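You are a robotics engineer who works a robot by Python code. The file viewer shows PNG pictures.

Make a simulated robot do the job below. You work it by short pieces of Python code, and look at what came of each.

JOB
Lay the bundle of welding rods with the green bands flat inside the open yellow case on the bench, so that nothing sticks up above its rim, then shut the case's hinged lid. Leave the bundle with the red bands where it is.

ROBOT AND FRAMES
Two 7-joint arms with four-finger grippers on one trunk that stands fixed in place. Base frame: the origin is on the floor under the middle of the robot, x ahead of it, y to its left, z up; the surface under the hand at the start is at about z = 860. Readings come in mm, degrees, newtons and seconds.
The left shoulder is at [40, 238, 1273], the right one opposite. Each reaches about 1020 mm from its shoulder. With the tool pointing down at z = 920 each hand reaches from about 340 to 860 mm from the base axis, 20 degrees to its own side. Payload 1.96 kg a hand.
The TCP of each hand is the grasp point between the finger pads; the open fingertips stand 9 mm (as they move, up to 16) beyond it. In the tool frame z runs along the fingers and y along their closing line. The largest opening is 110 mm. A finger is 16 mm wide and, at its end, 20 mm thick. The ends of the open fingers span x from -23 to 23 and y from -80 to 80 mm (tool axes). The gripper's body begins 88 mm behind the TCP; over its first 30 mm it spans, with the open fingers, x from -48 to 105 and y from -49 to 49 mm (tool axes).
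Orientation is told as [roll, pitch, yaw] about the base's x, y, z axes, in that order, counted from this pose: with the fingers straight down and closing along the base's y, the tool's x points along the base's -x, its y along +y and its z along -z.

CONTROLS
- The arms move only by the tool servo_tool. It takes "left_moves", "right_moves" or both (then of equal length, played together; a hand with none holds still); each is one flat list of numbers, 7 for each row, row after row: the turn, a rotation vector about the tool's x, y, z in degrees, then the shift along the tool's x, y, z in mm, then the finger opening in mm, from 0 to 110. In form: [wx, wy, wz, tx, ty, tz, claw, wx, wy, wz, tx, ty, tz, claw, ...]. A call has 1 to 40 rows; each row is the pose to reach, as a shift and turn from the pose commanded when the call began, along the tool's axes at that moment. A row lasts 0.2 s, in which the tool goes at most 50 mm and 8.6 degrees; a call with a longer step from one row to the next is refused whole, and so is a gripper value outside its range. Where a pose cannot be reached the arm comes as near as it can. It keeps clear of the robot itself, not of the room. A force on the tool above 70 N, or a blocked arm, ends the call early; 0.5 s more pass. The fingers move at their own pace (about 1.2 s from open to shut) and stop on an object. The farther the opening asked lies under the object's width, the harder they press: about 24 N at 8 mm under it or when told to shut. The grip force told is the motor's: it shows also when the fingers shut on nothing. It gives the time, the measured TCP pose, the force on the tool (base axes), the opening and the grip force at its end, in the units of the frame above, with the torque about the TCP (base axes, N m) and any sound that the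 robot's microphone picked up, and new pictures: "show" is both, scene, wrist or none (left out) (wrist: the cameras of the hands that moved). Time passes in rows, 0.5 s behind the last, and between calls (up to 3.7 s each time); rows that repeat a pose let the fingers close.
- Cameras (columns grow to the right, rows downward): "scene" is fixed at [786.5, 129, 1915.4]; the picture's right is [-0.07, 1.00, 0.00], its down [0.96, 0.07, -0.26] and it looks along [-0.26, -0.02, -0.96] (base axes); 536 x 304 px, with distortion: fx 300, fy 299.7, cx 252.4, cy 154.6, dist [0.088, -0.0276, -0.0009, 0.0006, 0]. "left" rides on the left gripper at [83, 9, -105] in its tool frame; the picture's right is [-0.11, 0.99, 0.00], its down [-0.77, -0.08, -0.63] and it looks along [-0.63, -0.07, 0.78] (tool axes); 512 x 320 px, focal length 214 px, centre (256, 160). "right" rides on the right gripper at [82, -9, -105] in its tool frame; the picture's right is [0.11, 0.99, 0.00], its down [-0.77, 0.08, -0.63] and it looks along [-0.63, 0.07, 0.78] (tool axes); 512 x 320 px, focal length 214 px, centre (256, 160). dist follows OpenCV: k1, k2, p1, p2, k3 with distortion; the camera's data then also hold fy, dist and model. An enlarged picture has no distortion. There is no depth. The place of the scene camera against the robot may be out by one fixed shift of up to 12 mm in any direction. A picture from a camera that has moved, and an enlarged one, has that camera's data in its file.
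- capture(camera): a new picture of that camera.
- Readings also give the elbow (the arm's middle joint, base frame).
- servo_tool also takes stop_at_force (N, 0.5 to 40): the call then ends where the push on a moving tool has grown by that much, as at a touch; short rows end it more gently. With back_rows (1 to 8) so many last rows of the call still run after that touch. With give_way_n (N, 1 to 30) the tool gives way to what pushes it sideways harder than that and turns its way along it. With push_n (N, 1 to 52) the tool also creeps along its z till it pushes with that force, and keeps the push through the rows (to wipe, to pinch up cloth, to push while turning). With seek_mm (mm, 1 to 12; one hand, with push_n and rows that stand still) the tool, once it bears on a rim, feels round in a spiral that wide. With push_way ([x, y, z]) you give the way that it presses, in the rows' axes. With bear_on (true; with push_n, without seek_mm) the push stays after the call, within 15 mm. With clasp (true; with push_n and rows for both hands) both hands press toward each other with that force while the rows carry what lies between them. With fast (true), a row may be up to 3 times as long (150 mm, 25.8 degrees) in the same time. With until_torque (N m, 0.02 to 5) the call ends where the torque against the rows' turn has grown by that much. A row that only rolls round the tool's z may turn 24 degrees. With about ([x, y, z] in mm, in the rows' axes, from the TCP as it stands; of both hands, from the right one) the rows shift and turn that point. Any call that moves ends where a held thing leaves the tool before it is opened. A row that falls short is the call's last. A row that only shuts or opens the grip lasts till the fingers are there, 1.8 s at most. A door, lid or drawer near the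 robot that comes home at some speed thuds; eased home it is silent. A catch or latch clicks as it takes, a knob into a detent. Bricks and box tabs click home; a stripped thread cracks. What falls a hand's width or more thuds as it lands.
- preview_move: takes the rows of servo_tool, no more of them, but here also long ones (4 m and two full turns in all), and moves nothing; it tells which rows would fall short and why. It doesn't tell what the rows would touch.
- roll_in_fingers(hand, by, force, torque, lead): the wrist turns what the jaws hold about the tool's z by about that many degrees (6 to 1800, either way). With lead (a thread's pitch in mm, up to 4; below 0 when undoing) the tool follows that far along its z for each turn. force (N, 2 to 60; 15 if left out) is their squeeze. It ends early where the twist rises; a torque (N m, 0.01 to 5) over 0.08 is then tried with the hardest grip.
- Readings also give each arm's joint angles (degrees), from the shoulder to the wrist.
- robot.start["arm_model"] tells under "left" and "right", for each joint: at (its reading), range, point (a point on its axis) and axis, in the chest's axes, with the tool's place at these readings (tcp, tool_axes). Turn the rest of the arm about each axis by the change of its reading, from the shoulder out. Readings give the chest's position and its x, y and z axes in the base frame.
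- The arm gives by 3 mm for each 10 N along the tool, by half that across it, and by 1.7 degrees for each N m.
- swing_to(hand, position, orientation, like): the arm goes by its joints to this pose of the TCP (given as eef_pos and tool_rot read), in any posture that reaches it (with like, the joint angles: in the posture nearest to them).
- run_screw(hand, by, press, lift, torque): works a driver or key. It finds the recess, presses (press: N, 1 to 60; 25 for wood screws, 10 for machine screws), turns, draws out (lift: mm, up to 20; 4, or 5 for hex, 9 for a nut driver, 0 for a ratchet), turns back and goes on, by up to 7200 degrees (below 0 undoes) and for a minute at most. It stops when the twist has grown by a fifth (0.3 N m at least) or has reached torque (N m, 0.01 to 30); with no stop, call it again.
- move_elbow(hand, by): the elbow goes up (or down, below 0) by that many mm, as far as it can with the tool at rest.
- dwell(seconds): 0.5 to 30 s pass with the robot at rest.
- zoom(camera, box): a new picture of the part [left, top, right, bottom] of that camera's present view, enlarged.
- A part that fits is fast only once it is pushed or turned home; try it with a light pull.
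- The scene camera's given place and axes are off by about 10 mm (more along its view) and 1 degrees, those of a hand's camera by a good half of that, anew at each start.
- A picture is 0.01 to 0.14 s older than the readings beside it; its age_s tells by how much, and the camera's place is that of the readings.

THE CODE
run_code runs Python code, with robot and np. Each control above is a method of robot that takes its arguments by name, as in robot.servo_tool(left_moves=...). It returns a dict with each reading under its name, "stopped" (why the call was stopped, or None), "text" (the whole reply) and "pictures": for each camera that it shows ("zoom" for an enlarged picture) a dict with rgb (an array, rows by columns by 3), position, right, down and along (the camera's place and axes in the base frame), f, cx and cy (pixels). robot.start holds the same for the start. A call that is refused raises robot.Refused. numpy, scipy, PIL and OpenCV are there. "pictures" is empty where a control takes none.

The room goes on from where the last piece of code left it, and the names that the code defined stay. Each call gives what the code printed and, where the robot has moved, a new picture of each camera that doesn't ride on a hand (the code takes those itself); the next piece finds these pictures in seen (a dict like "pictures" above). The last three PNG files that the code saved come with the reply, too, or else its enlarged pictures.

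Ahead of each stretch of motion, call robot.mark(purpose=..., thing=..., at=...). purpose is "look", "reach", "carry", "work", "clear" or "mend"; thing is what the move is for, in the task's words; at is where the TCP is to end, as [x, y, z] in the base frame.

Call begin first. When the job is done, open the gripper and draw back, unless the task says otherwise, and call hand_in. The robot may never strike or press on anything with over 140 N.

Request:
begin()

```text
The code runs in /workdir/runs/start0.
time: 0.0
left_eef_pos: [432.1, 303.1, 1252.9]
left_tool_rot: [-0.2, 0.1, 7.8]
left_wrist_force: [-0.2, 0.4, -0.2]
left_ft_torque: [0.02, 0.03, -0.01]
left_width: 110.1
left_gripper_force: 0.1
left_joint angles: [116.6, 58.1, -88.4, 121.8, -110.9, 128.8, -151.7]
left_elbow: [269.8, 597.4, 1392.8]
right_eef_pos: [429.5, -124.5, 1264.2]
right_tool_rot: [0.0, -0.1, 7.5]
right_wrist_force: [-0.1, 0.6, 0.4]
right_ft_torque: [0.04, 0.01, 0.01]
right_width: 110.3
right_gripper_force: 0.2
right_joint angles: [137.6, 31.5, -113.5, 119.4, -79.6, 91.0, -139.8]
right_elbow: [315.4, -444.9, 1555.1]
chest position: [0.9, -0.1, 1273.6]
chest axes: [[1.0, 0.0, 0.0], [0.0, 1.0, 0.0], [0.0, 0.0, 1.0]]
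at 0 s; pictures: scene
```

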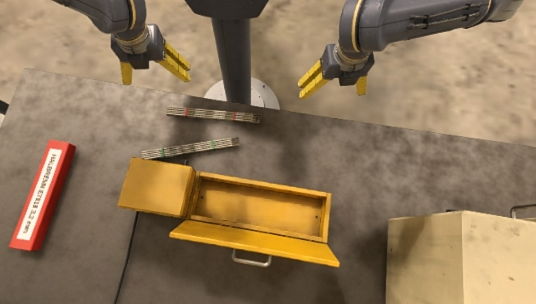

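```python
from PIL import Image
import json
print(robot.start.keys())
print(robot.start['pictures'].keys())
print({k:v for k,v in robot.start['pictures']['scene'].items() if k!='rgb'})
z1=robot.zoom(camera='scene',box=[110,90,350,280])
p=z1['pictures']['zoom']
print({k:v for k,v in p.items() if k!='rgb'},p['rgb'].shape)
Image.fromarray(p['rgb']).save('z1.png')
for c in ['left','right']:
    r=robot.capture(camera=c)
    p=r['pictures'][c]
    print({k:v for k,v in p.items() if k!='rgb'},p['rgb'].shape)
    globals()['c0'+c]=p
    Image.fromarray(p['rgb']).resize((1024,640),Image.LANCZOS).save(c+'.png')
print(robot.start['arm_model'])
```

```text
dict_keys(['stopped', 'text', 'time', 'left_eef_pos', 'left_tool_rot', 'left_wrist_force', 'left_ft_torque', 'left_width', 'left_gripper_force', 'left_joint angles', 'left_elbow', 'right_eef_pos', 'right_tool_rot', 'right_wrist_force', 'right_ft_torque', 'right_width', 'right_gripper_force', 'right_joint angles', 'right_elbow', 'chest position', 'chest axes', 'pictures', 'arm_model'])
dict_keys(['scene', 'right', 'left'])
{'position': array([ 786.5,  129. , 1915.4]), 'right': array([-0.071 ,  0.9975,  0.    ]), 'down': array([ 0.9624,  0.0685, -0.2628]), 'along': array([-0.2621, -0.0187, -0.9649]), 'f': 300.0, 'cx': 252.4, 'cy': 154.6, 'fy': 299.7, 'dist': array([ 0.088 , -0.0276, -0.0009,  0.0006,  0.    ]), 'model': 'radial', 'age_s': 0.101}
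{'position': array([ 786.5,  129. , 1915.4]), 'right': array([-0.071 ,  0.9975,  0.    ]), 'down': array([ 0.9624,  0.0685, -0.2628]), 'along': array([-0.2621, -0.0187, -0.9649]), 'f': 488.3, 'cx': 303.1, 'cy': 104.5, 'age_s': 0.101} (306, 536, 3)
{'position': array([ 348.7,  302.1, 1358.4]), 'right': array([-2.570e-02,  9.997e-01, -9.000e-04]), 'down': array([0.7767, 0.0206, 0.6296]), 'along': array([ 0.6294,  0.0155, -0.7769]), 'f': 213.8, 'cx': 256.0, 'cy': 160.0, 'age_s': 0.107} (320, 512, 3)
{'position': array([ 348. , -144.1, 1369.8]), 'right': array([-2.353e-01,  9.720e-01,  3.000e-04]), 'down': array([0.7537, 0.1822, 0.6315]), 'along': array([ 0.6137,  0.1487, -0.7754]), 'f': 213.8, 'cx': 256.0, 'cy': 160.0, 'age_s': 0.106} (320, 512, 3)
{'left': {'at': [116.65, 58.13, -88.36, 121.81, -110.95, 128.76, -151.72], 'range': [[-66.0, 170.0], [-23.0, 147.0], [-147.0, 147.0], [2.0, 144.0], [-164.0, 164.0], [-164.0, 164.0], [-172.0, 172.0]], 'point': [[40.0, 161.1, 0.0], [40.0, 238.3, 0.0], [102.7, 351.1, 31.4], [273.5, 596.7, 118.2], [342.1, 512.8, 156.2], [432.1, 303.5, 207.7], [432.0, 303.5, 152.7]], 'axis': [[0.0, -1.0, 0.0], [-0.4485, 0.0, 0.8938], [-0.4719, -0.8493, -0.2368], [0.4701, -0.0151, -0.8825], [-0.3851, 0.8961, -0.2205], [0.3041, 0.8116, 0.4988], [0.0003, 0.0015, 1.0]], 'slides': [False, False, False, False, False, False, False], 'tcp': [432.0, 303.2, -20.1], 'tool_axes': [[-0.9909, -0.1345, 0.0005], [-0.1345, 0.9909, -0.0015], [-0.0003, -0.0015, -1.0]]}, 'right': {'at': [137.63, 31.48, -113.54, 119.41, -79.62, 91.03, -139.77], 'range': [[-66.0, 170.0], [-23.0, 147.0], [-147.0, 147.0], [2.0, 144.0], [-164.0, 164.0], [-164.0, 164.0], [-172.0, 172.0]], 'point': [[40.0, -161.1, 0.0], [40.0, -238.3, 0.0], [116.3, -307.6, 83.6], [314.8, -443.5, 281.6], [369.5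, -342.8, 275.2], [429.3, -123.8, 220.1], [429.3, -123.8, 165.1]], 'axis': [[0.0, -1.0, 0.0], [0.7388, 0.0, -0.6739], [0.5748, -0.5222, 0.6301], [-0.5367, 0.3407, 0.7719], [0.2559, 0.9375, -0.2358], [-0.6406, 0.5825, -0.5003], [0.0009, 0.0007, -1.0]], 'slides': [False, False, False, False, False, False, False], 'tcp': [429.5, -123.7, -7.7], 'tool_axes': [[-0.9914, -0.131, -0.001], [-0.131, 0.9914, 0.0006], [0.0009, 0.0007, -1.0]]}}
at 0 s; pictures: z1.png, left.png, right.png
```

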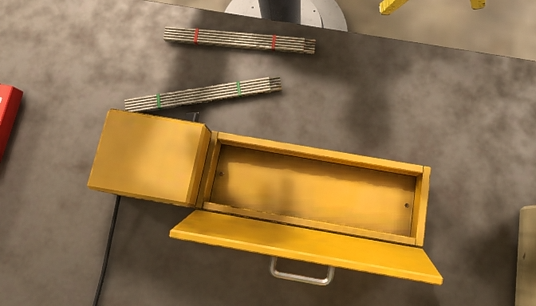

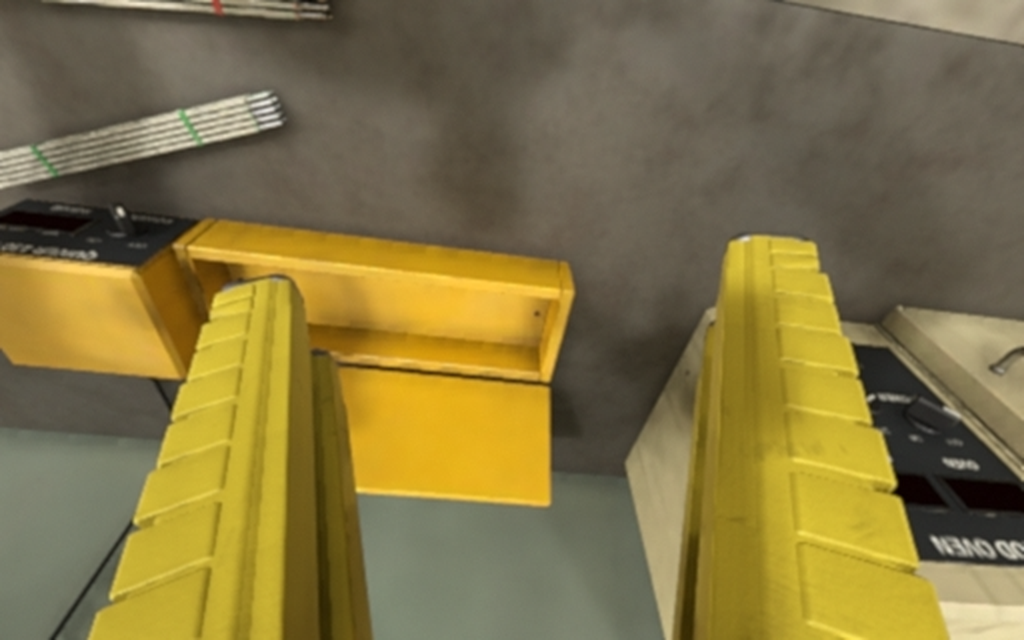

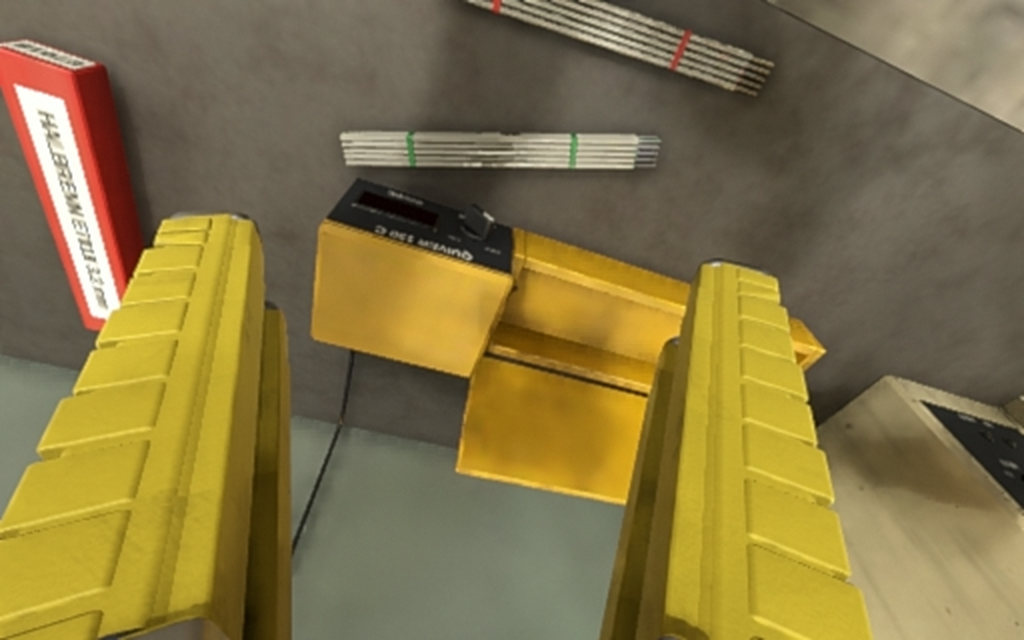

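```python
import cv2
Z={}
def zoom(name,cam,box,s=2):
    r=robot.zoom(camera=cam,box=box)
    p=r['pictures']['zoom']; Z[name]=p
    im=Image.fromarray(p['rgb']); im=im.resize((im.width*s,im.height*s),Image.BICUBIC); im.save(name+'.png')
    p['s']=s
    print(name,p['rgb'].shape,p['f'],p['cx'],p['cy'])
    return p
def ray(p,u,v):
    s=p.get('s',1)
    u=(u+0.5)/s-0.5; v=(v+0.5)/s-0.5
    x=(u-p['cx'])/p['f']; y=(v-p['cy'])/p.get('fy',p['f'])
    if 'dist' in p:
        x,y=cv2.undistortPoints(np.array([[[x,y]]],float),np.eye(3),np.array(p['dist']))[0,0]
    d=x*np.array(p['right'])+y*np.array(p['down'])+np.array(p['along'])
    return np.array(p['position'],float),d/np.linalg.norm(d)
def atz(p,u,v,z):
    o,d=ray(p,u,v); return o+d*(z-o[2])/d[2]
def tri(*obs):
    A=np.zeros((3,3));b=np.zeros(3);rs=[]
    for p,u,v in obs:
        o,d=ray(p,u,v);M=np.eye(3)-np.outer(d,d);A+=M;b+=M@o;rs.append((o,M))
    x=np.linalg.solve(A,b)
    return x.round(1),[round(float(np.linalg.norm(M@(x-o))),1) for o,M in rs]
def proj(p,X):
    X=np.array(X,float)-p['position']
    x=X@p['right'];y=X@p['down'];z=X@p['along']
    x/=z;y/=z
    if 'dist' in p:
        k1,k2,p1,p2,k3=p['dist'];r2=x*x+y*y;k=1+k1*r2+k2*r2*r2
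        x,y=x*k+2*p1*x*y+p2*(r2+2*x*x),y*k+p1*(r2+2*y*y)+2*p2*x*y
    s=p.get('s',1)
    return np.array([(x*p['f']+p['cx']+0.5)*s-0.5,(y*p.get('fy',p['f'])+p['cy']+0.5)*s-0.5])
zoom('s_b','scene',[130,115,250,183])
zoom('r_b','right',[160,30,340,142])
zoom('l_b','left',[0,20,160,120])
```

```text
s_b (306, 536, 3) 1352.5 545.8 178.2
r_b (320, 512, 3) 608.0 273.1 370.5
l_b (320, 512, 3) 684.0 819.2 448.0
at 0 s; pictures: s_b.png, r_b.png, l_b.png
```

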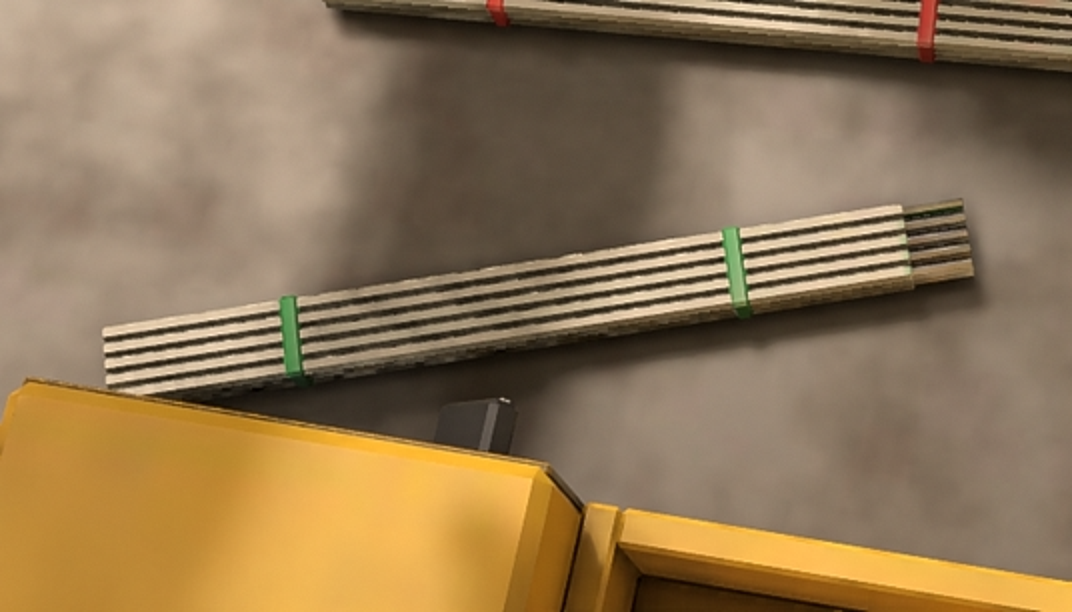

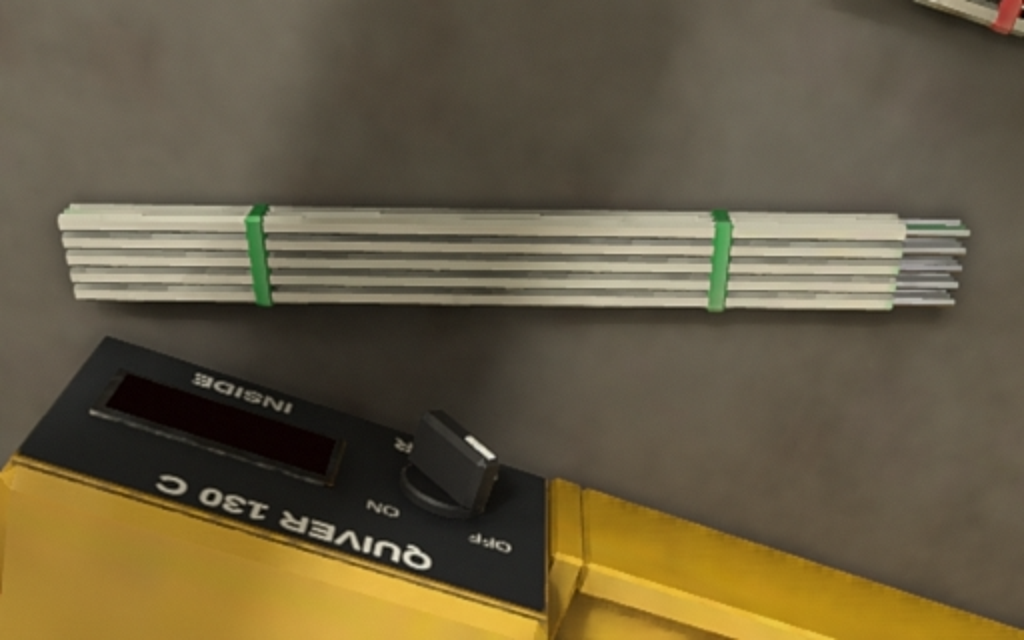

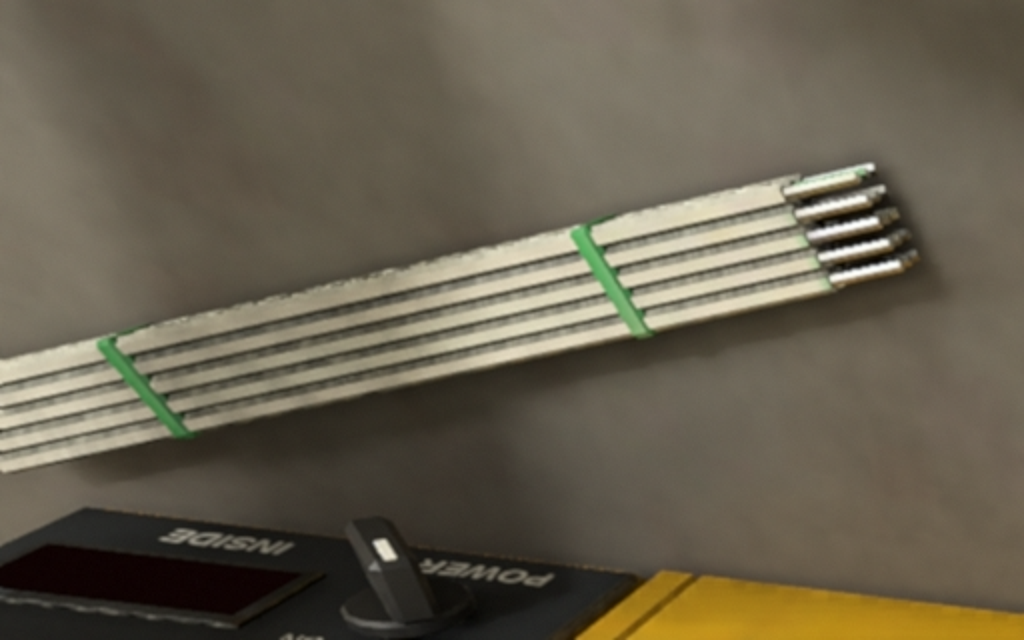

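```python
zoom('s_c','scene',[160,162,350,272])
zoom('r_c','right',[200,105,440,255])
zoom('l_c','left',[70,100,320,256])
```

```text
s_c (306, 536, 3) 844.2 261.0 -20.8
r_c (320, 512, 3) 456.0 119.5 117.3
l_c (320, 512, 3) 437.8 380.9 123.1
at 0 s; pictures: s_c.png, r_c.png, l_c.png
```

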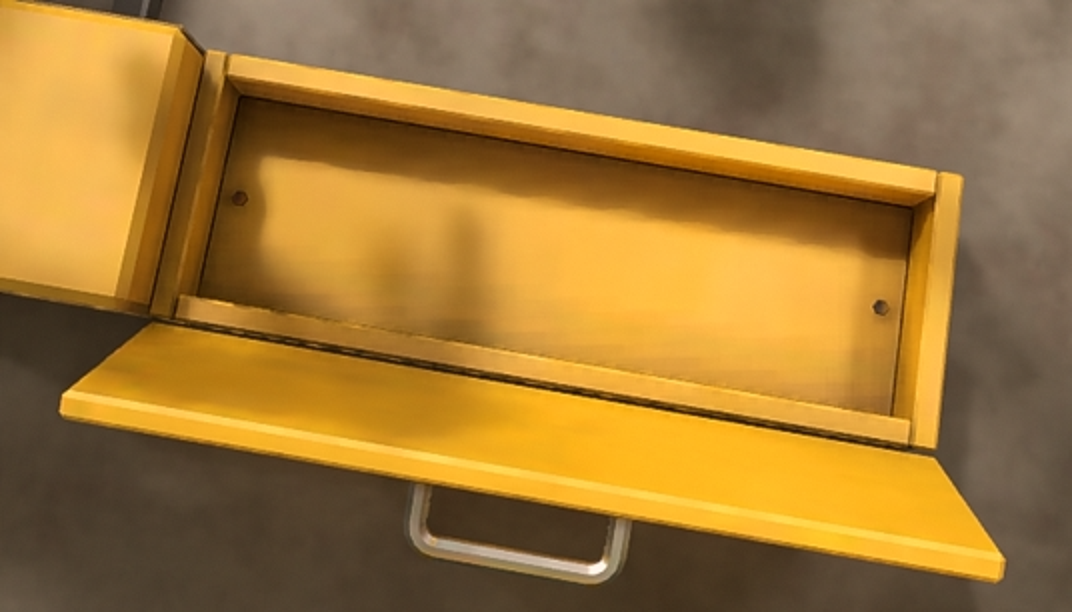

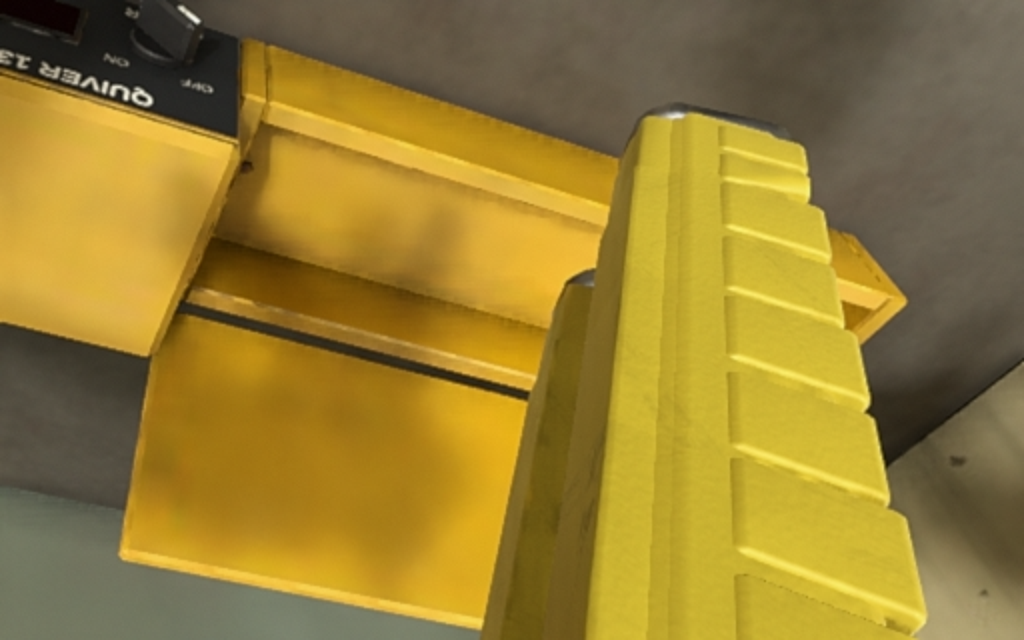

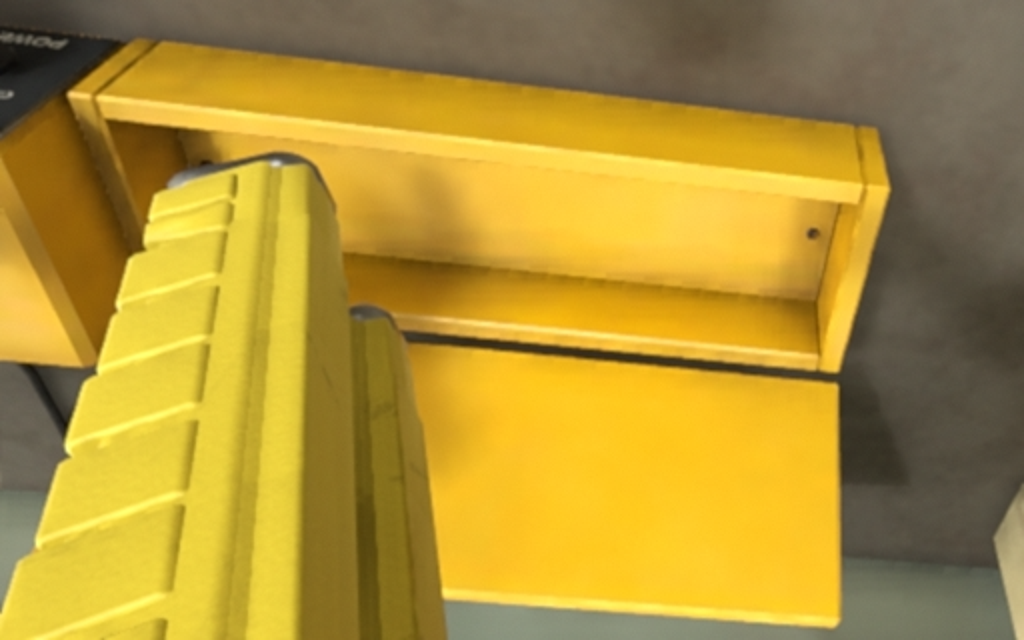

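```python
sb,rb,lb,sc,rc,lc=[Z[k] for k in ['s_b','r_b','l_b','s_c','r_c','l_c']]
F={
'b1n':[(sb,288,297),(rb,254,219),(lb,105,343)],
'b1f':[(sb,293,374),(rb,263,303),(lb,183,435)],
'b2n':[(sb,730,229),(rb,722,222),(lb,579,232)],
'b2f':[(sb,740,303),(rb,717,309),(lb,642,334)],
'end-n':[(sb,103,329),(rb,59,216)],
'end+n':[(sb,962,201),(rb,970,232),(lb,866,176)],
'end+f':[(sb,971,262),(rb,954,301),(lb,902,267)],
'knobmark':[(sb,505,401),(rb,480,447),(lb,385,550)],
'rim n+':[(sc,962,176),(lc,889,186),(rc,906,300)],
'rim n-':[(sc,208,51),(lc,68,94),(rc,245,97)],
'rim n- seam':[(sc,229,55),(lc,96,96),(rc,268,102)],
'rim n+ seam':[(sc,938,172),(lc,864,184)],
'rim f+':[(sc,937,447),(lc,840,371)],
'in f+':[(sc,911,419),(lc,820,354)],
'in n+':[(sc,935,194),(lc,860,204)],
'in f-':[(sc,179,295),(rc,192,287)],
'lid+':[(sc,1004,562),(lc,839,615)],
'lid-':[(sc,62,396),(rc,121,551)],
'lidroot+':[(sc,936,458),(lc,838,383)],
'lidroot-':[(sc,153,323),(rc,165,311)],
'scr+':[(sc,880,307),(lc,813,234)],
'scr-':[(sc,239,198),(rc,247,166),(lc,205,162)],
'base n- seam':[(lc,158,42),(rc,268,44)],
}
for k,o in F.items():
    print(k,*tri(*o), tri(*o[1:]) if len(o)==3 else '')
```

```text
b1n [ 507.  -215.5  882. ] [4.5, 5.2, 2.2] (array([ 511.2, -221.5,  874.1]), [0.8, 0.8])
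b1f [ 538.2 -208.9  882.3] [4.5, 5.4, 2.1] (array([ 543. , -215.1,  874.4]), [0.9, 0.9])
b2n [467.  -41.4 879.1] [4.8, 4.2, 3.4] (array([470.9, -43.6, 872. ]), [0.1, 0.1])
b2f [498.3 -33.3 881.9] [4.7, 4.2, 3.4] (array([502.6, -35.2, 874.6]), [0.2, 0.2])
end-n [ 523.4 -287.1  885.5] [4.6, 4.6] 
end+n [448.4  53.5 875.8] [5.7, 3.3, 5.1] (array([452.5,  54.1, 867.9]), [0.2, 0.2])
end+f [474.4  58.6 878.8] [5.2, 3.3, 4.8] (array([478.7,  58.8, 871.1]), [0.6, 0.6])
knobmark [ 555.6 -113.7  930.8] [6.2, 6.5, 2.3] (array([ 561.3, -119.5,  923.2]), [0.3, 0.3])
rim n+ [637.9 376.  939.5] [5.5, 7.1, 5.5] (array([649.2, 385.6, 926.4]), [0.4, 0.4])
rim n- [594.1 -75.3 933.8] [5.4, 3.0, 6.1] (array([600.8, -79.5, 925.9]), [0.9, 0.9])
rim n- seam [595.5 -62.2 932.1] [5.2, 3.5, 5.7] (array([602.4, -65.8, 924. ]), [0.6, 0.6])
rim n+ seam [633.3 362.4 946.8] [4.8, 4.8] 
rim f+ [785.6 361.5 949.7] [4.2, 4.2] 
in f+ [771.8 347.4 947.6] [4.0, 4.0] 
in n+ [646.3 360.8 948.3] [5.2, 5.2] 
in f- [734.5 -75.9 939.4] [5.6, 5.6] 
lid+ [ 834.1  356.3 1097. ] [2.8, 2.8] 
lid- [ 793.3  -95.3 1093.2] [7.0, 7.0] 
lidroot+ [791.4 360.  955.2] [4.5, 4.5] 
lidroot- [751.6 -88.4 946.9] [6.9, 6.9] 
scr+ [708.5 340.1 898.1] [4.8, 4.8] 
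scr- [672.9 -55.1 882.5] [4.3, 5.5, 2.8] (array([680. , -58.3, 874.6]), [1.3, 1.3])
base n- seam [600.2 -64.9 859.5] [0.1, 0.1]
at 0 s; pictures: none, as the robot has not moved
```

```python
from scipy.optimize import least_squares
from scipy.spatial.transform import Rotation as Rot
camid={id(sb):0,id(sc):0,id(rb):1,id(rc):1,id(lb):2,id(lc):2}
def corr(p,c):
    q=dict(p);B=np.array([p['right'],p['down'],p['along']]).T
    B2=B@Rot.from_rotvec(np.radians(c[3:])).as_matrix()
    q['position']=np.array(p['position'])+B@c[:3]
    q['right'],q['down'],q['along']=B2.T
    return q
names=list(F); X0=np.array([tri(*F[k])[0] for k in names])
groups=[['b1n','b1f','b2n','b2f'],['rim n+','rim n-','rim n- seam','rim n+ seam','rim f+','in f+','in n+','in f-'],['lid+','lid-'],['lidroot+','lidroot-'],['scr+','scr-'],['end+n','end+f']]
def res(x):
    C=x[:18].reshape(3,6);X=x[18:].reshape(-1,3);r=[]
    for i,k in enumerate(names):
        for p,u,v in F[k]:
            r+=list((proj(corr(p,C[camid[id(p)]]),X[i])-[u,v])/2.0)
    r+=list(C[0]/[8,8,12,.7,.7,.7]);r+=list(C[1]/[3.5,3.5,4,.4,.4,.4]);r+=list(C[2]/[3.5,3.5,4,.4,.4,.4])
    for g in groups:
        z=np.array([X[names.index(k),2] for k in g]);r+=list((z-z.mean())/0.5)
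    r.append((X[names.index('base n- seam'),2]-860)/4)
    return np.array(r)
s=least_squares(res,np.r_[np.zeros(18),X0.ravel()])
C=s.x[:18].reshape(3,6);print(C.round(2),s.cost)
P=dict(zip(names,s.x[18:].reshape(-1,3)))
for k in P:print(k,P[k].round(1))
```

```text
[[-7.330e+00  3.900e-01 -2.744e+01 -4.800e-01  5.400e-01  5.600e-01]
 [ 3.510e+00 -2.000e-02  3.040e+00  2.600e-01  3.000e-02  1.400e-01]
 [-2.360e+00 -1.680e+00 -2.600e-01  2.200e-01  3.200e-01 -2.000e-01]] 21.29404726392277
b1n [ 508.8 -216.9  876. ]
b1f [ 540.5 -210.6  875.9]
b2n [468.3 -40.2 875.8]
b2f [500.  -32.6 876.2]
end-n [ 526.2 -290.8  873.9]
end+n [449.7  55.7 872.4]
end+f [476.1  60.4 872.9]
knobmark [ 558.  -114.5  925.3]
rim n+ [645.9 385.4 926.2]
rim n- [597.6 -76.2 926.4]
rim n- seam [598.8 -62.5 926.1]
rim n+ seam [644.3 370.7 926.2]
rim f+ [804.6 369.9 926.3]
in f+ [789.4 354.8 926.2]
in n+ [658.2 369.3 926.3]
in f- [744.3 -76.7 926.3]
lid+ [ 853.9  363.2 1083.7]
lid- [ 804.2  -97.9 1083.9]
lidroot+ [810.2 367.9 933.9]
lidroot- [761.7 -89.5 933.9]
scr+ [723.3 347.7 873.2]
scr- [678.4 -56.1 873.1]
base n- seam [596.9 -61.8 860.6]
at 0 s; pictures: none, as the robot has not moved
```

```python
zoom('s_gr','scene',[95,15,215,95])
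zoom('s_gl','scene',[280,25,400,105])
zoom('s_box','scene',[105,140,225,225])
```

```text
s_gr (306, 536, 3) 1164.4 637.6 532.0
s_gl (306, 536, 3) 1162.1 -64.3 494.0
s_box (306, 536, 3) 1084.6 578.9 52.7
at 0 s; pictures: s_gr.png, s_gl.png, s_box.png
```

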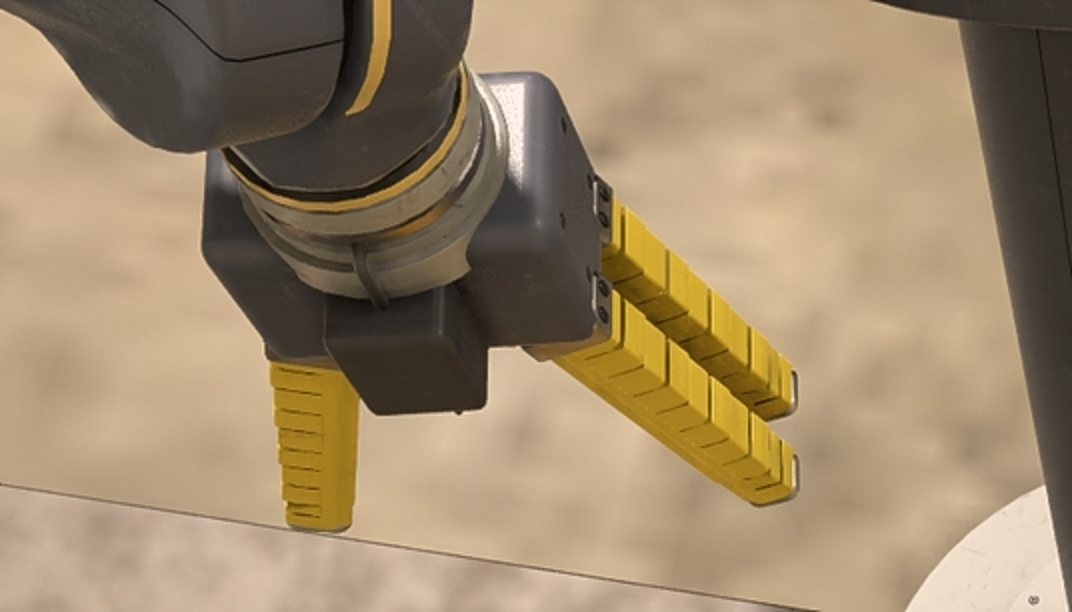

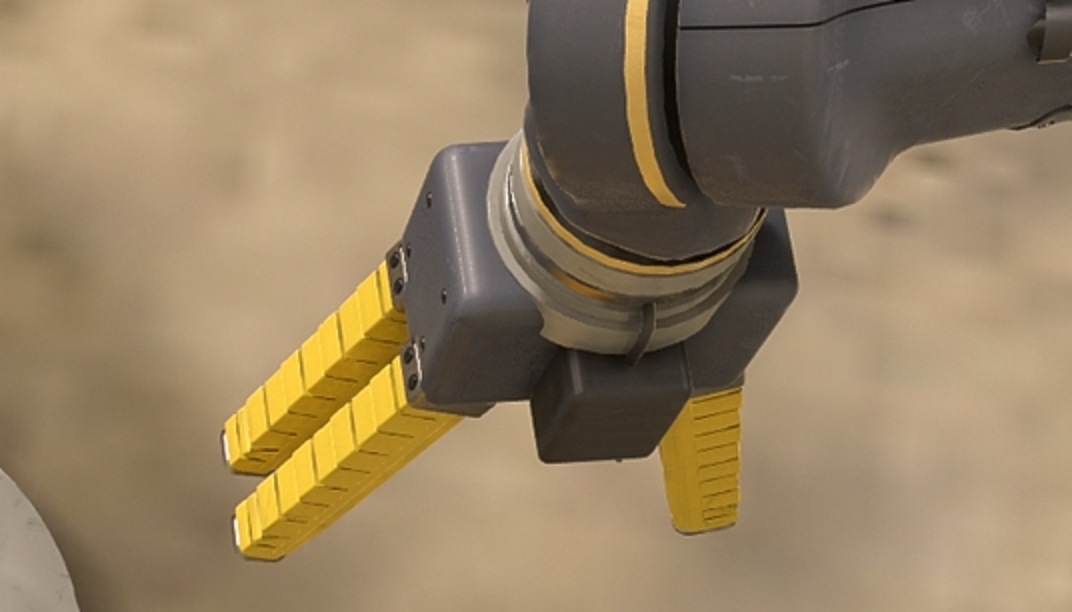

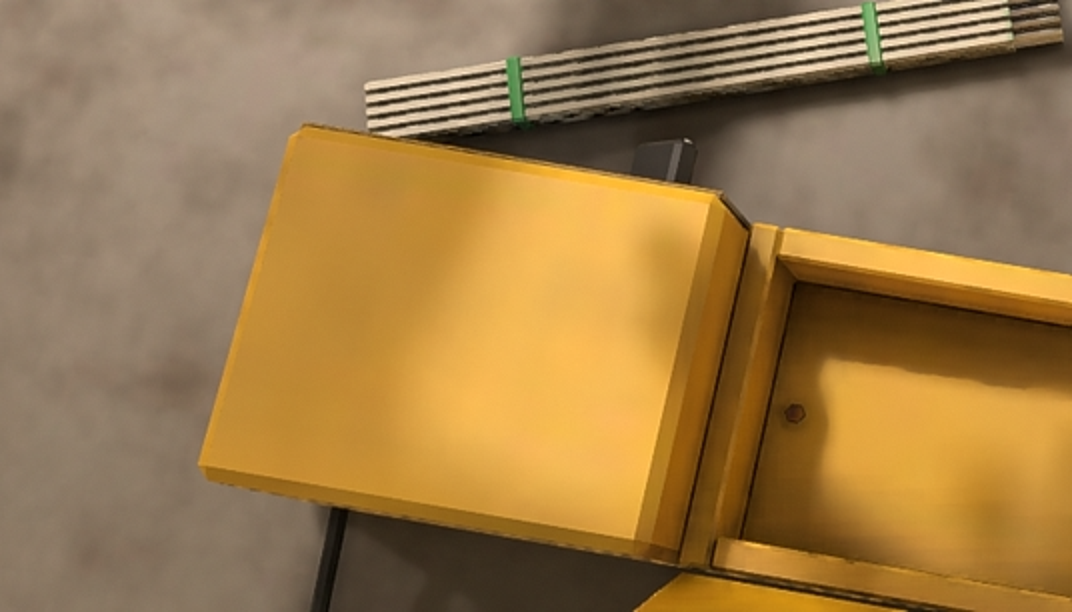

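```python
zoom('r_k','right',[195,75,275,125])
zoom('l_k','left',[20,80,100,130])
zoom('s_h','scene',[215,235,295,280])
```

```text
r_k (320, 512, 3) 1368.1 390.4 544.0
l_k (320, 512, 3) 1368.1 1510.4 512.0
s_h (306, 536, 3) 2023.2 250.8 -534.3
at 0 s; pictures: r_k.png, l_k.png, s_h.png
```

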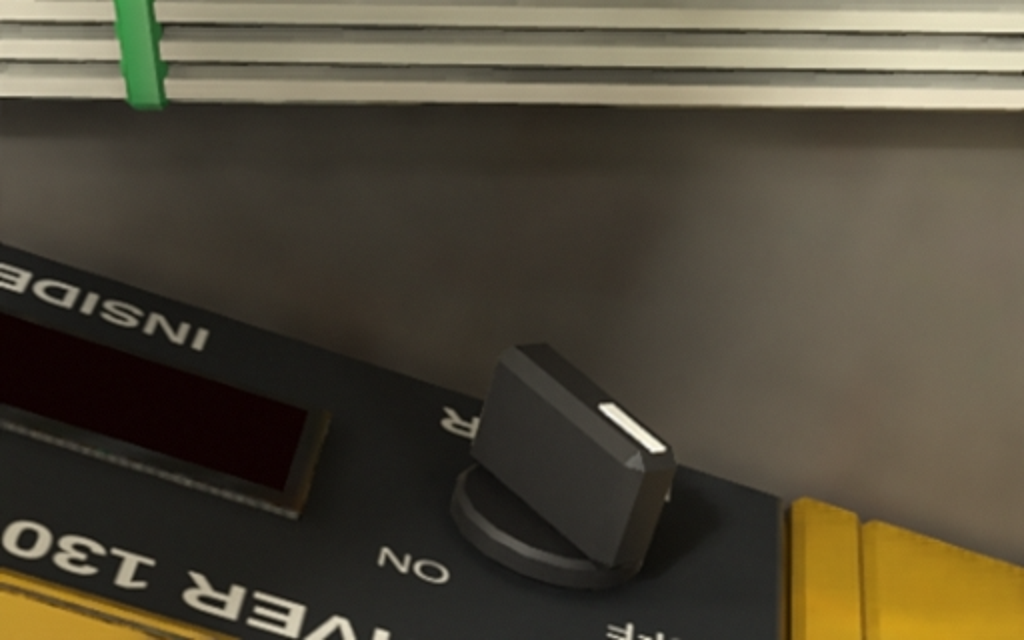

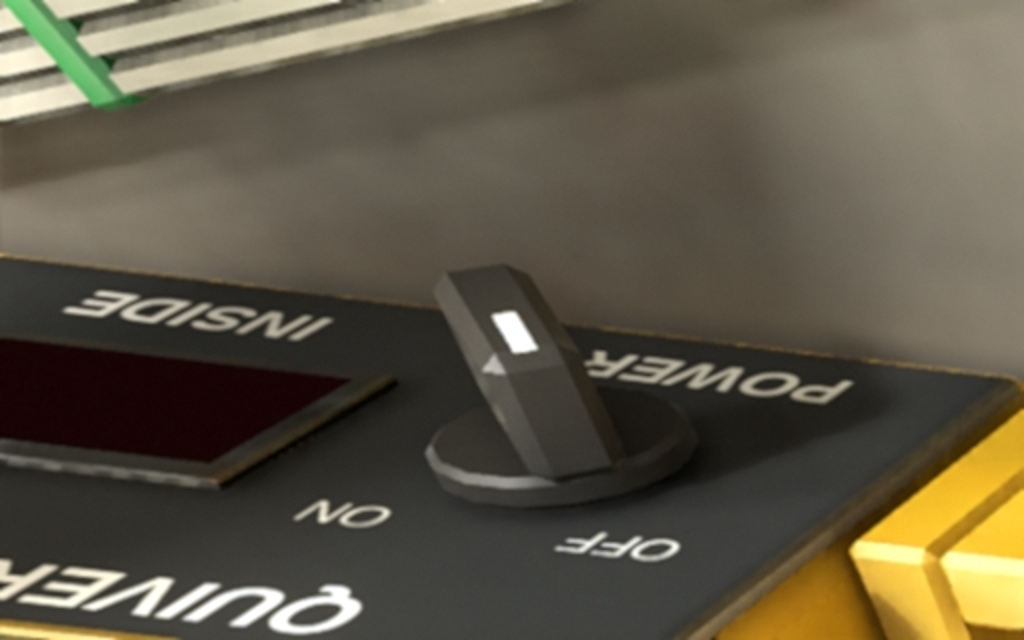

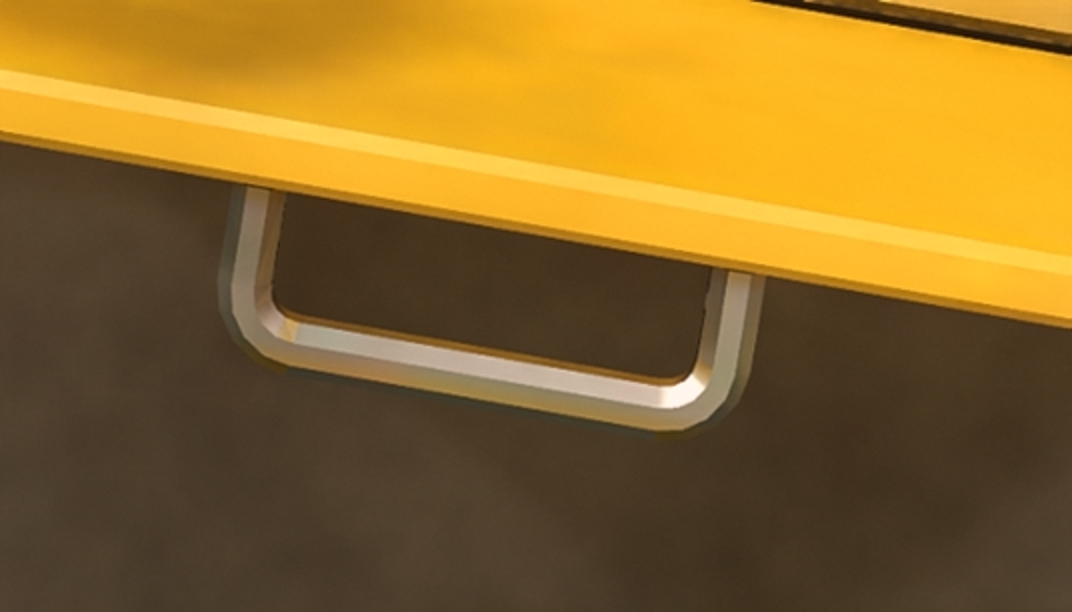

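```python
S=lambda n:corr(Z[n],C[0]); Rr=lambda n:corr(Z[n],C[1]); L=lambda n:corr(Z[n],C[2])
bc=np.array([504.4,-125.1,868]); ang=np.arctan2(40.5,177.3); ba=np.array([-np.sin(ang),np.cos(ang),0]); bn=np.array([np.cos(ang),np.sin(ang),0]);print(np.degrees(ang))
def show(n,t):
    X=t[0];print(n,t,'n %.1f a %.1f'%((X-bc)@bn,(X-bc)@ba))
show('knob low',tri((Rr('r_k'),517,346),(L('l_k'),447,272)))
show('knob low2',tri((Rr('r_k'),545,344),(L('l_k'),505,264)))
show('knob hi',tri((Rr('r_k'),641,453),(L('l_k'),495,355)))
show('knob hi2',tri((Rr('r_k'),672,450),(L('l_k'),560,343)))
show('box top n+',tri((Rr('r_c'),237,138),(S('s_box'),720,190)))
show('box top n-',tri((Rr('r_b'),18,455),(S('s_box'),303,123)))
show('box top f+',tri((Rr('r_c'),151,353),(S('s_box'),652,545),(L('l_c'),96,360)))
show('box bot n-',(atz(Rr('r_b'),108,338,860),))
for k in ['end-n','end+n','end+f','b1n','b1f']:show(k,(P[k],))
show('coat end',(atz(Rr('r_b'),900,265,875),))
show('end-',(atz(Rr('r_b'),66,258,875),))
show('red',(atz(corr(c0right,C[1]),338,34,876),));show('red',(atz(corr(c0right,C[1]),248,5,876),))
R0=np.diag([-1.,1,-1])
def Rof(rpy): return Rot.from_euler('xyz',rpy,degrees=True).as_matrix()@R0
def rpyof(R): return Rot.from_matrix(R@R0.T).as_euler('xyz',degrees=True)
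cmd={h:(np.array(robot.start[h+'_eef_pos'],float),Rof(robot.start[h+'_tool_rot'])) for h in['left','right']}
def rows(h,poses):
    p0,Q0=cmd[h];out=[]
    for p,Q,w in poses:
        out+=list(np.degrees(Rot.from_matrix(Q0.T@Q).as_rotvec()))+list(Q0.T@(np.array(p)-p0))+[w]
    return [float(v) for v in out]
for h in ['right','left']:
  for sg in [-90,90]:
    ps=[([495,-115,1000],Rof([0,0,12.9+sg]),50),([503,-115,878],Rof([0,0,12.9+sg]),50),([495,-115,1040],Rof([0,0,12.9+sg]),50),([701,146,1020],Rof([0,0,-6+sg]),50),([701,146,890],Rof([0,0,-6+sg]),50)]
    try: print(h,sg,robot.preview_move(**{h+'_moves':rows(h,ps)})['text'])
    except robot.Refused as e: print(h,sg,e)
```

```text
12.86710414001906
knob low (array([ 556.1, -137.6,  907.6]), [0.0, 0.0]) n 47.6 a -23.7
knob low2 (array([ 557.2, -132.8,  901.4]), [0.1, 0.1]) n 49.8 a -19.3
knob hi (array([ 559.1, -113.6,  932.4]), [0.0, 0.0]) n 55.9 a -1.0
knob hi2 (array([ 560.2, -108.1,  925.8]), [0.3, 0.3]) n 58.2 a 4.1
box top n+ (array([592.6, -82.4, 979.4]), [0.2, 0.2]) n 95.5 a 22.0
box top n- (array([ 572.9, -274.6,  979. ]), [1.4, 1.4]) n 33.5 a -161.0
box top f+ (array([752. , -96.1, 981.7]), [1.7, 1.9, 0.7]) n 247.8 a -26.9
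box bot n- (array([ 576.8003987, -275.0841744,  860.       ]),) n 37.2 a -162.3
end-n (array([ 526.15188053, -290.81866108,  873.929064  ]),) n -15.7 a -166.4
end+n (array([449.73218276,  55.68932397, 872.43743239]),) n -13.0 a 188.4
end+f (array([476.09736028,  60.36534565, 872.89069402]),) n 13.7 a 187.1
b1n (array([ 508.83454155, -216.91867949,  876.02410645]),) n -16.1 a -90.5
b1f (array([ 540.53705653, -210.64970594,  875.9446544 ]),) n 16.2 a -91.4
coat end (array([467.12383278,  32.96169112, 875.        ]),) n -1.1 a 162.4
end- (array([ 541.20070516, -287.59524328,  875.        ]),) n -0.3 a -166.6
red (array([380.83216763,  37.41471074, 876.        ]),) n -84.3 a 186.0
red (array([ 376.90987551, -147.79961735,  876.        ]),) n -129.3 a 6.3
right -90 every row is in reach
right 90 right hand would fall short: row 1, 2, 3, 4, 5 (row 1: joint 7 at its end (1 is at the shoulder); short by 147.0 mm and 53.0 degrees; another posture of the arm reaches the last pose)
left -90 left hand would fall short: row 1, 2, 3, 4, 5 (row 1: the arm would meet the other arm; short by 118.0 mm and 20.0 degrees; another posture of the arm reaches the last pose)
left 90 left hand would fall short: row 1, 2, 3, 4 (row 1: the arm would meet the other arm; short by 120.0 mm and 23.0 degrees; another posture of the arm reaches the last pose)
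at 0 s; pictures: scene
```

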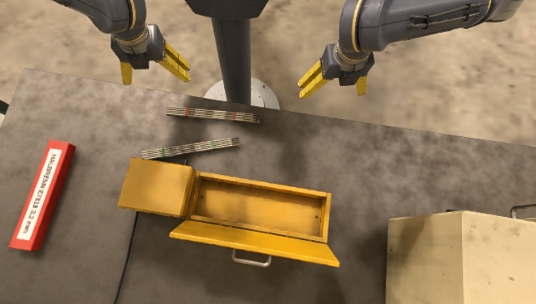

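```python
from scipy.spatial.transform import Slerp
def ease(n,a=0.25,b=0.25):
    t=(np.arange(1000)+.5)/1000
    v=np.minimum(1,np.minimum(t/max(a,1e-6),(1-t)/max(b,1e-6)));s=np.r_[0,np.cumsum(v)];s/=s[-1]
    return np.interp(np.arange(1,n+1)/n,np.linspace(0,1,1001),s)
def line(h,p,Q,w,n,a=.25,b=.25):
    p0,Q0=cmd[h];sl=Slerp([0,1],Rot.from_matrix([Q0,Q]))
    return [(p0+(np.array(p)-p0)*s,sl(min(s,1)).as_matrix(),w) for s in ease(n,a,b)]
def rep(r,h):
    print('t',r['time'],'stopped',r['stopped'])
    for k in ['eef_pos','tool_rot','wrist_force','ft_torque','width','gripper_force','joint angles','elbow']:print(' ',k,r[h+'_'+k])
    for l in r['text'].split('\n'):
        if not l.startswith(('left_','right_','chest','time')):print('  >',l)
def go(h,poses,**kw):
    r=robot.servo_tool(**{h+'_moves':rows(h,poses)},**kw)
    if r['stopped']: cmd[h]=(np.array(r[h+'_eef_pos'],float),Rof(r[h+'_tool_rot']))
    else: cmd[h]=(np.array(poses[-1][0],float),poses[-1][1])
    rep(r,h);return r
G=bc+10*ba-3*bn; G[2]=878
Qg=Rof([0,0,12.87-90])
pre=G.copy();pre[2]=965
robot.mark(purpose='reach',thing='bundle of welding rods with the green bands',at=[float(v) for v in G])
r=go('right',line('right',pre,Qg,48,14),show='wrist')
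p=r['pictures']['right'];p['s']=2;Z['r1']=p
Image.fromarray(p['rgb']).resize((1024,640),Image.BICUBIC).save('r1.png')
```

```text
t 3.2 stopped None
  eef_pos [499.3, -114.8, 965.6]
  tool_rot [-0.1, 0.1, -77.1]
  wrist_force [0.6, -0.4, -0.3]
  ft_torque [0.0, -0.02, -0.01]
  width 49.3
  gripper_force 3.2
  joint angles [107.0, 25.1, -126.0, 115.6, -105.7, 68.0, -37.1]
  elbow [438.4, -404.1, 1375.8]
  > right joints allow a turn about the tool's z of: [250.0, -130.0]
at 3 s; pictures: scene, r1.png
```

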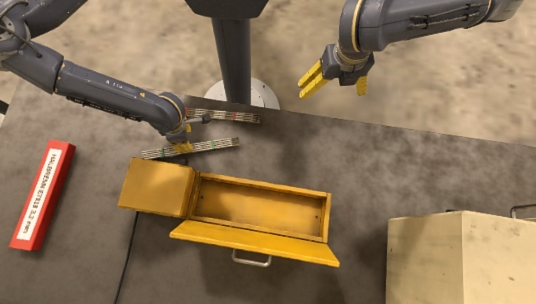

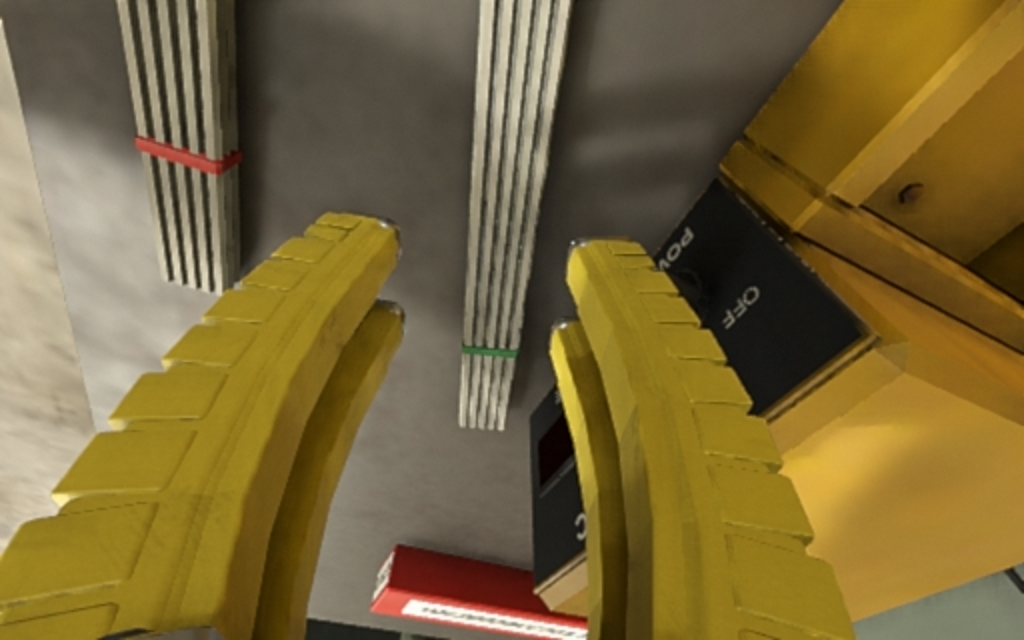

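```python
q=Rr('r1')
pt,Qt=np.array(r['right_eef_pos']),Rof(r['right_tool_rot'])
def intool(q,u,v,x=23):
    o,d=ray(q,u,v);o=Qt.T@(o-pt);d=Qt.T@d
    return (o+d*(x-o[0])/d[0]).round(1)
for uv in [(570,247),(628,238),(640,245),(680,295),(724,360),(751,405),(781,465),(813,535),(835,580),(398,228),(330,212),(285,240),(205,315),(165,358),(112,418),(55,495),(10,525)]:print(uv,intool(q,*uv))
for uv in [(463,349),(518,353),(459,425),(504,428),(481,2),(571,2)]:show(uv,(atz(q,*uv,876).round(1),))
show('b1n',tri((q,463,349),(Rr('r_b'),254,219),(L('l_b'),105,343)))
show('b1f',tri((q,517,353),(Rr('r_b'),263,303),(L('l_b'),183,435)))
show('seam base',tri((q,745,136),(Rr('r_c'),268,44),(L('l_c'),158,42)))
show('seam top',tri((q,830,190),(Rr('r_c'),268,102),(L('l_c'),96,96)))
show('screw',tri((q,910,193),(Rr('r_c'),247,166),(L('l_c'),205,162)))
for k in ['knobmark','b1n','b1f','scr-','rim n- seam']:print(k,proj(q,P[k]))
a=atz(q,220,168,876);print(a,[ (z,proj(q,[a[0],a[1],z]).round()) for z in (862,860,858,855,852,850)])
zoom('r1_red','right',[55,60,135,110])
zoom('s_g1','scene',[140,105,240,175])
```

```text
(570, 247) [23.  19.2  9.8]
(628, 238) [23.  38.9 19.5]
(640, 245) [23.  41.9 15.5]
(680, 295) [ 23.   46.5 -10.6]
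(724, 360) [ 23.   48.8 -34.9]
(751, 405) [ 23.   49.3 -47.6]
(781, 465) [ 23.   48.6 -60.9]
(813, 535) [ 23.   47.5 -72.8]
(835, 580) [ 23.   47.2 -79. ]
(398, 228) [ 23.  -31.5  11.2]
(330, 212) [ 23.  -52.8  17.1]
(285, 240) [ 23.  -58.4  -1.5]
(205, 315) [ 23.  -61.1 -34. ]
(165, 358) [ 23.  -61.3 -46.7]
(112, 418) [ 23.  -61.  -60.2]
(55, 495) [ 23.  -59.5 -72.9]
(10, 525) [ 23.  -61.5 -77. ]
(463, 349) (array([ 505.4, -211.2,  876. ]),) n -18.2 a -84.2
(518, 353) (array([ 538.2, -203.4,  876. ]),) n 15.5 a -83.9
(459, 425) (array([ 521.8, -283.5,  876. ]),) n -18.3 a -158.3
(504, 428) (array([ 553.3, -276.2,  876. ]),) n 14.0 a -158.2
(481, 2) (array([467.6, -44.8, 876. ]),) n -18.0 a 86.5
(571, 2) (array([498.4, -34.2, 876. ]),) n 14.4 a 90.0
b1n (array([ 508. , -216.3,  874.3]), [3.3, 1.5, 1.9]) n -16.8 a -89.7
b1f (array([ 540.5, -210.3,  872.9]), [3.3, 1.2, 2.4]) n 16.2 a -91.1
seam base (array([595.7, -58.3, 862.7]), [5.1, 3.7, 1.8]) n 103.9 a 44.8
seam top (array([598.1, -58.8, 926.3]), [6.0, 4.2, 2.2]) n 106.1 a 43.8
screw (array([675.1, -52.3, 877. ]), [4.4, 3.4, 1.6]) n 182.6 a 33.0
knobmark [637.0788733 296.6568291]
b1n [466.0133627  356.79387738]
b1f [517.70634942 361.94060185]
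scr- [893.977744   207.50290294]
rim n- seam [811.66217577 216.20439206]
[ 373.82854121 -140.61987136  876.        ] [(862, array([236., 158.])), (860, array([238., 156.])), (858, array([240., 155.])), (855, array([243., 153.])), (852, array([246., 151.])), (850, array([248., 150.]))]
r1_red (320, 512, 3) 1368.1 1286.4 640.0
s_g1 (306, 536, 3) 1313.5 538.3 216.8
at 3 s; pictures: r1_red.png, s_g1.png
```

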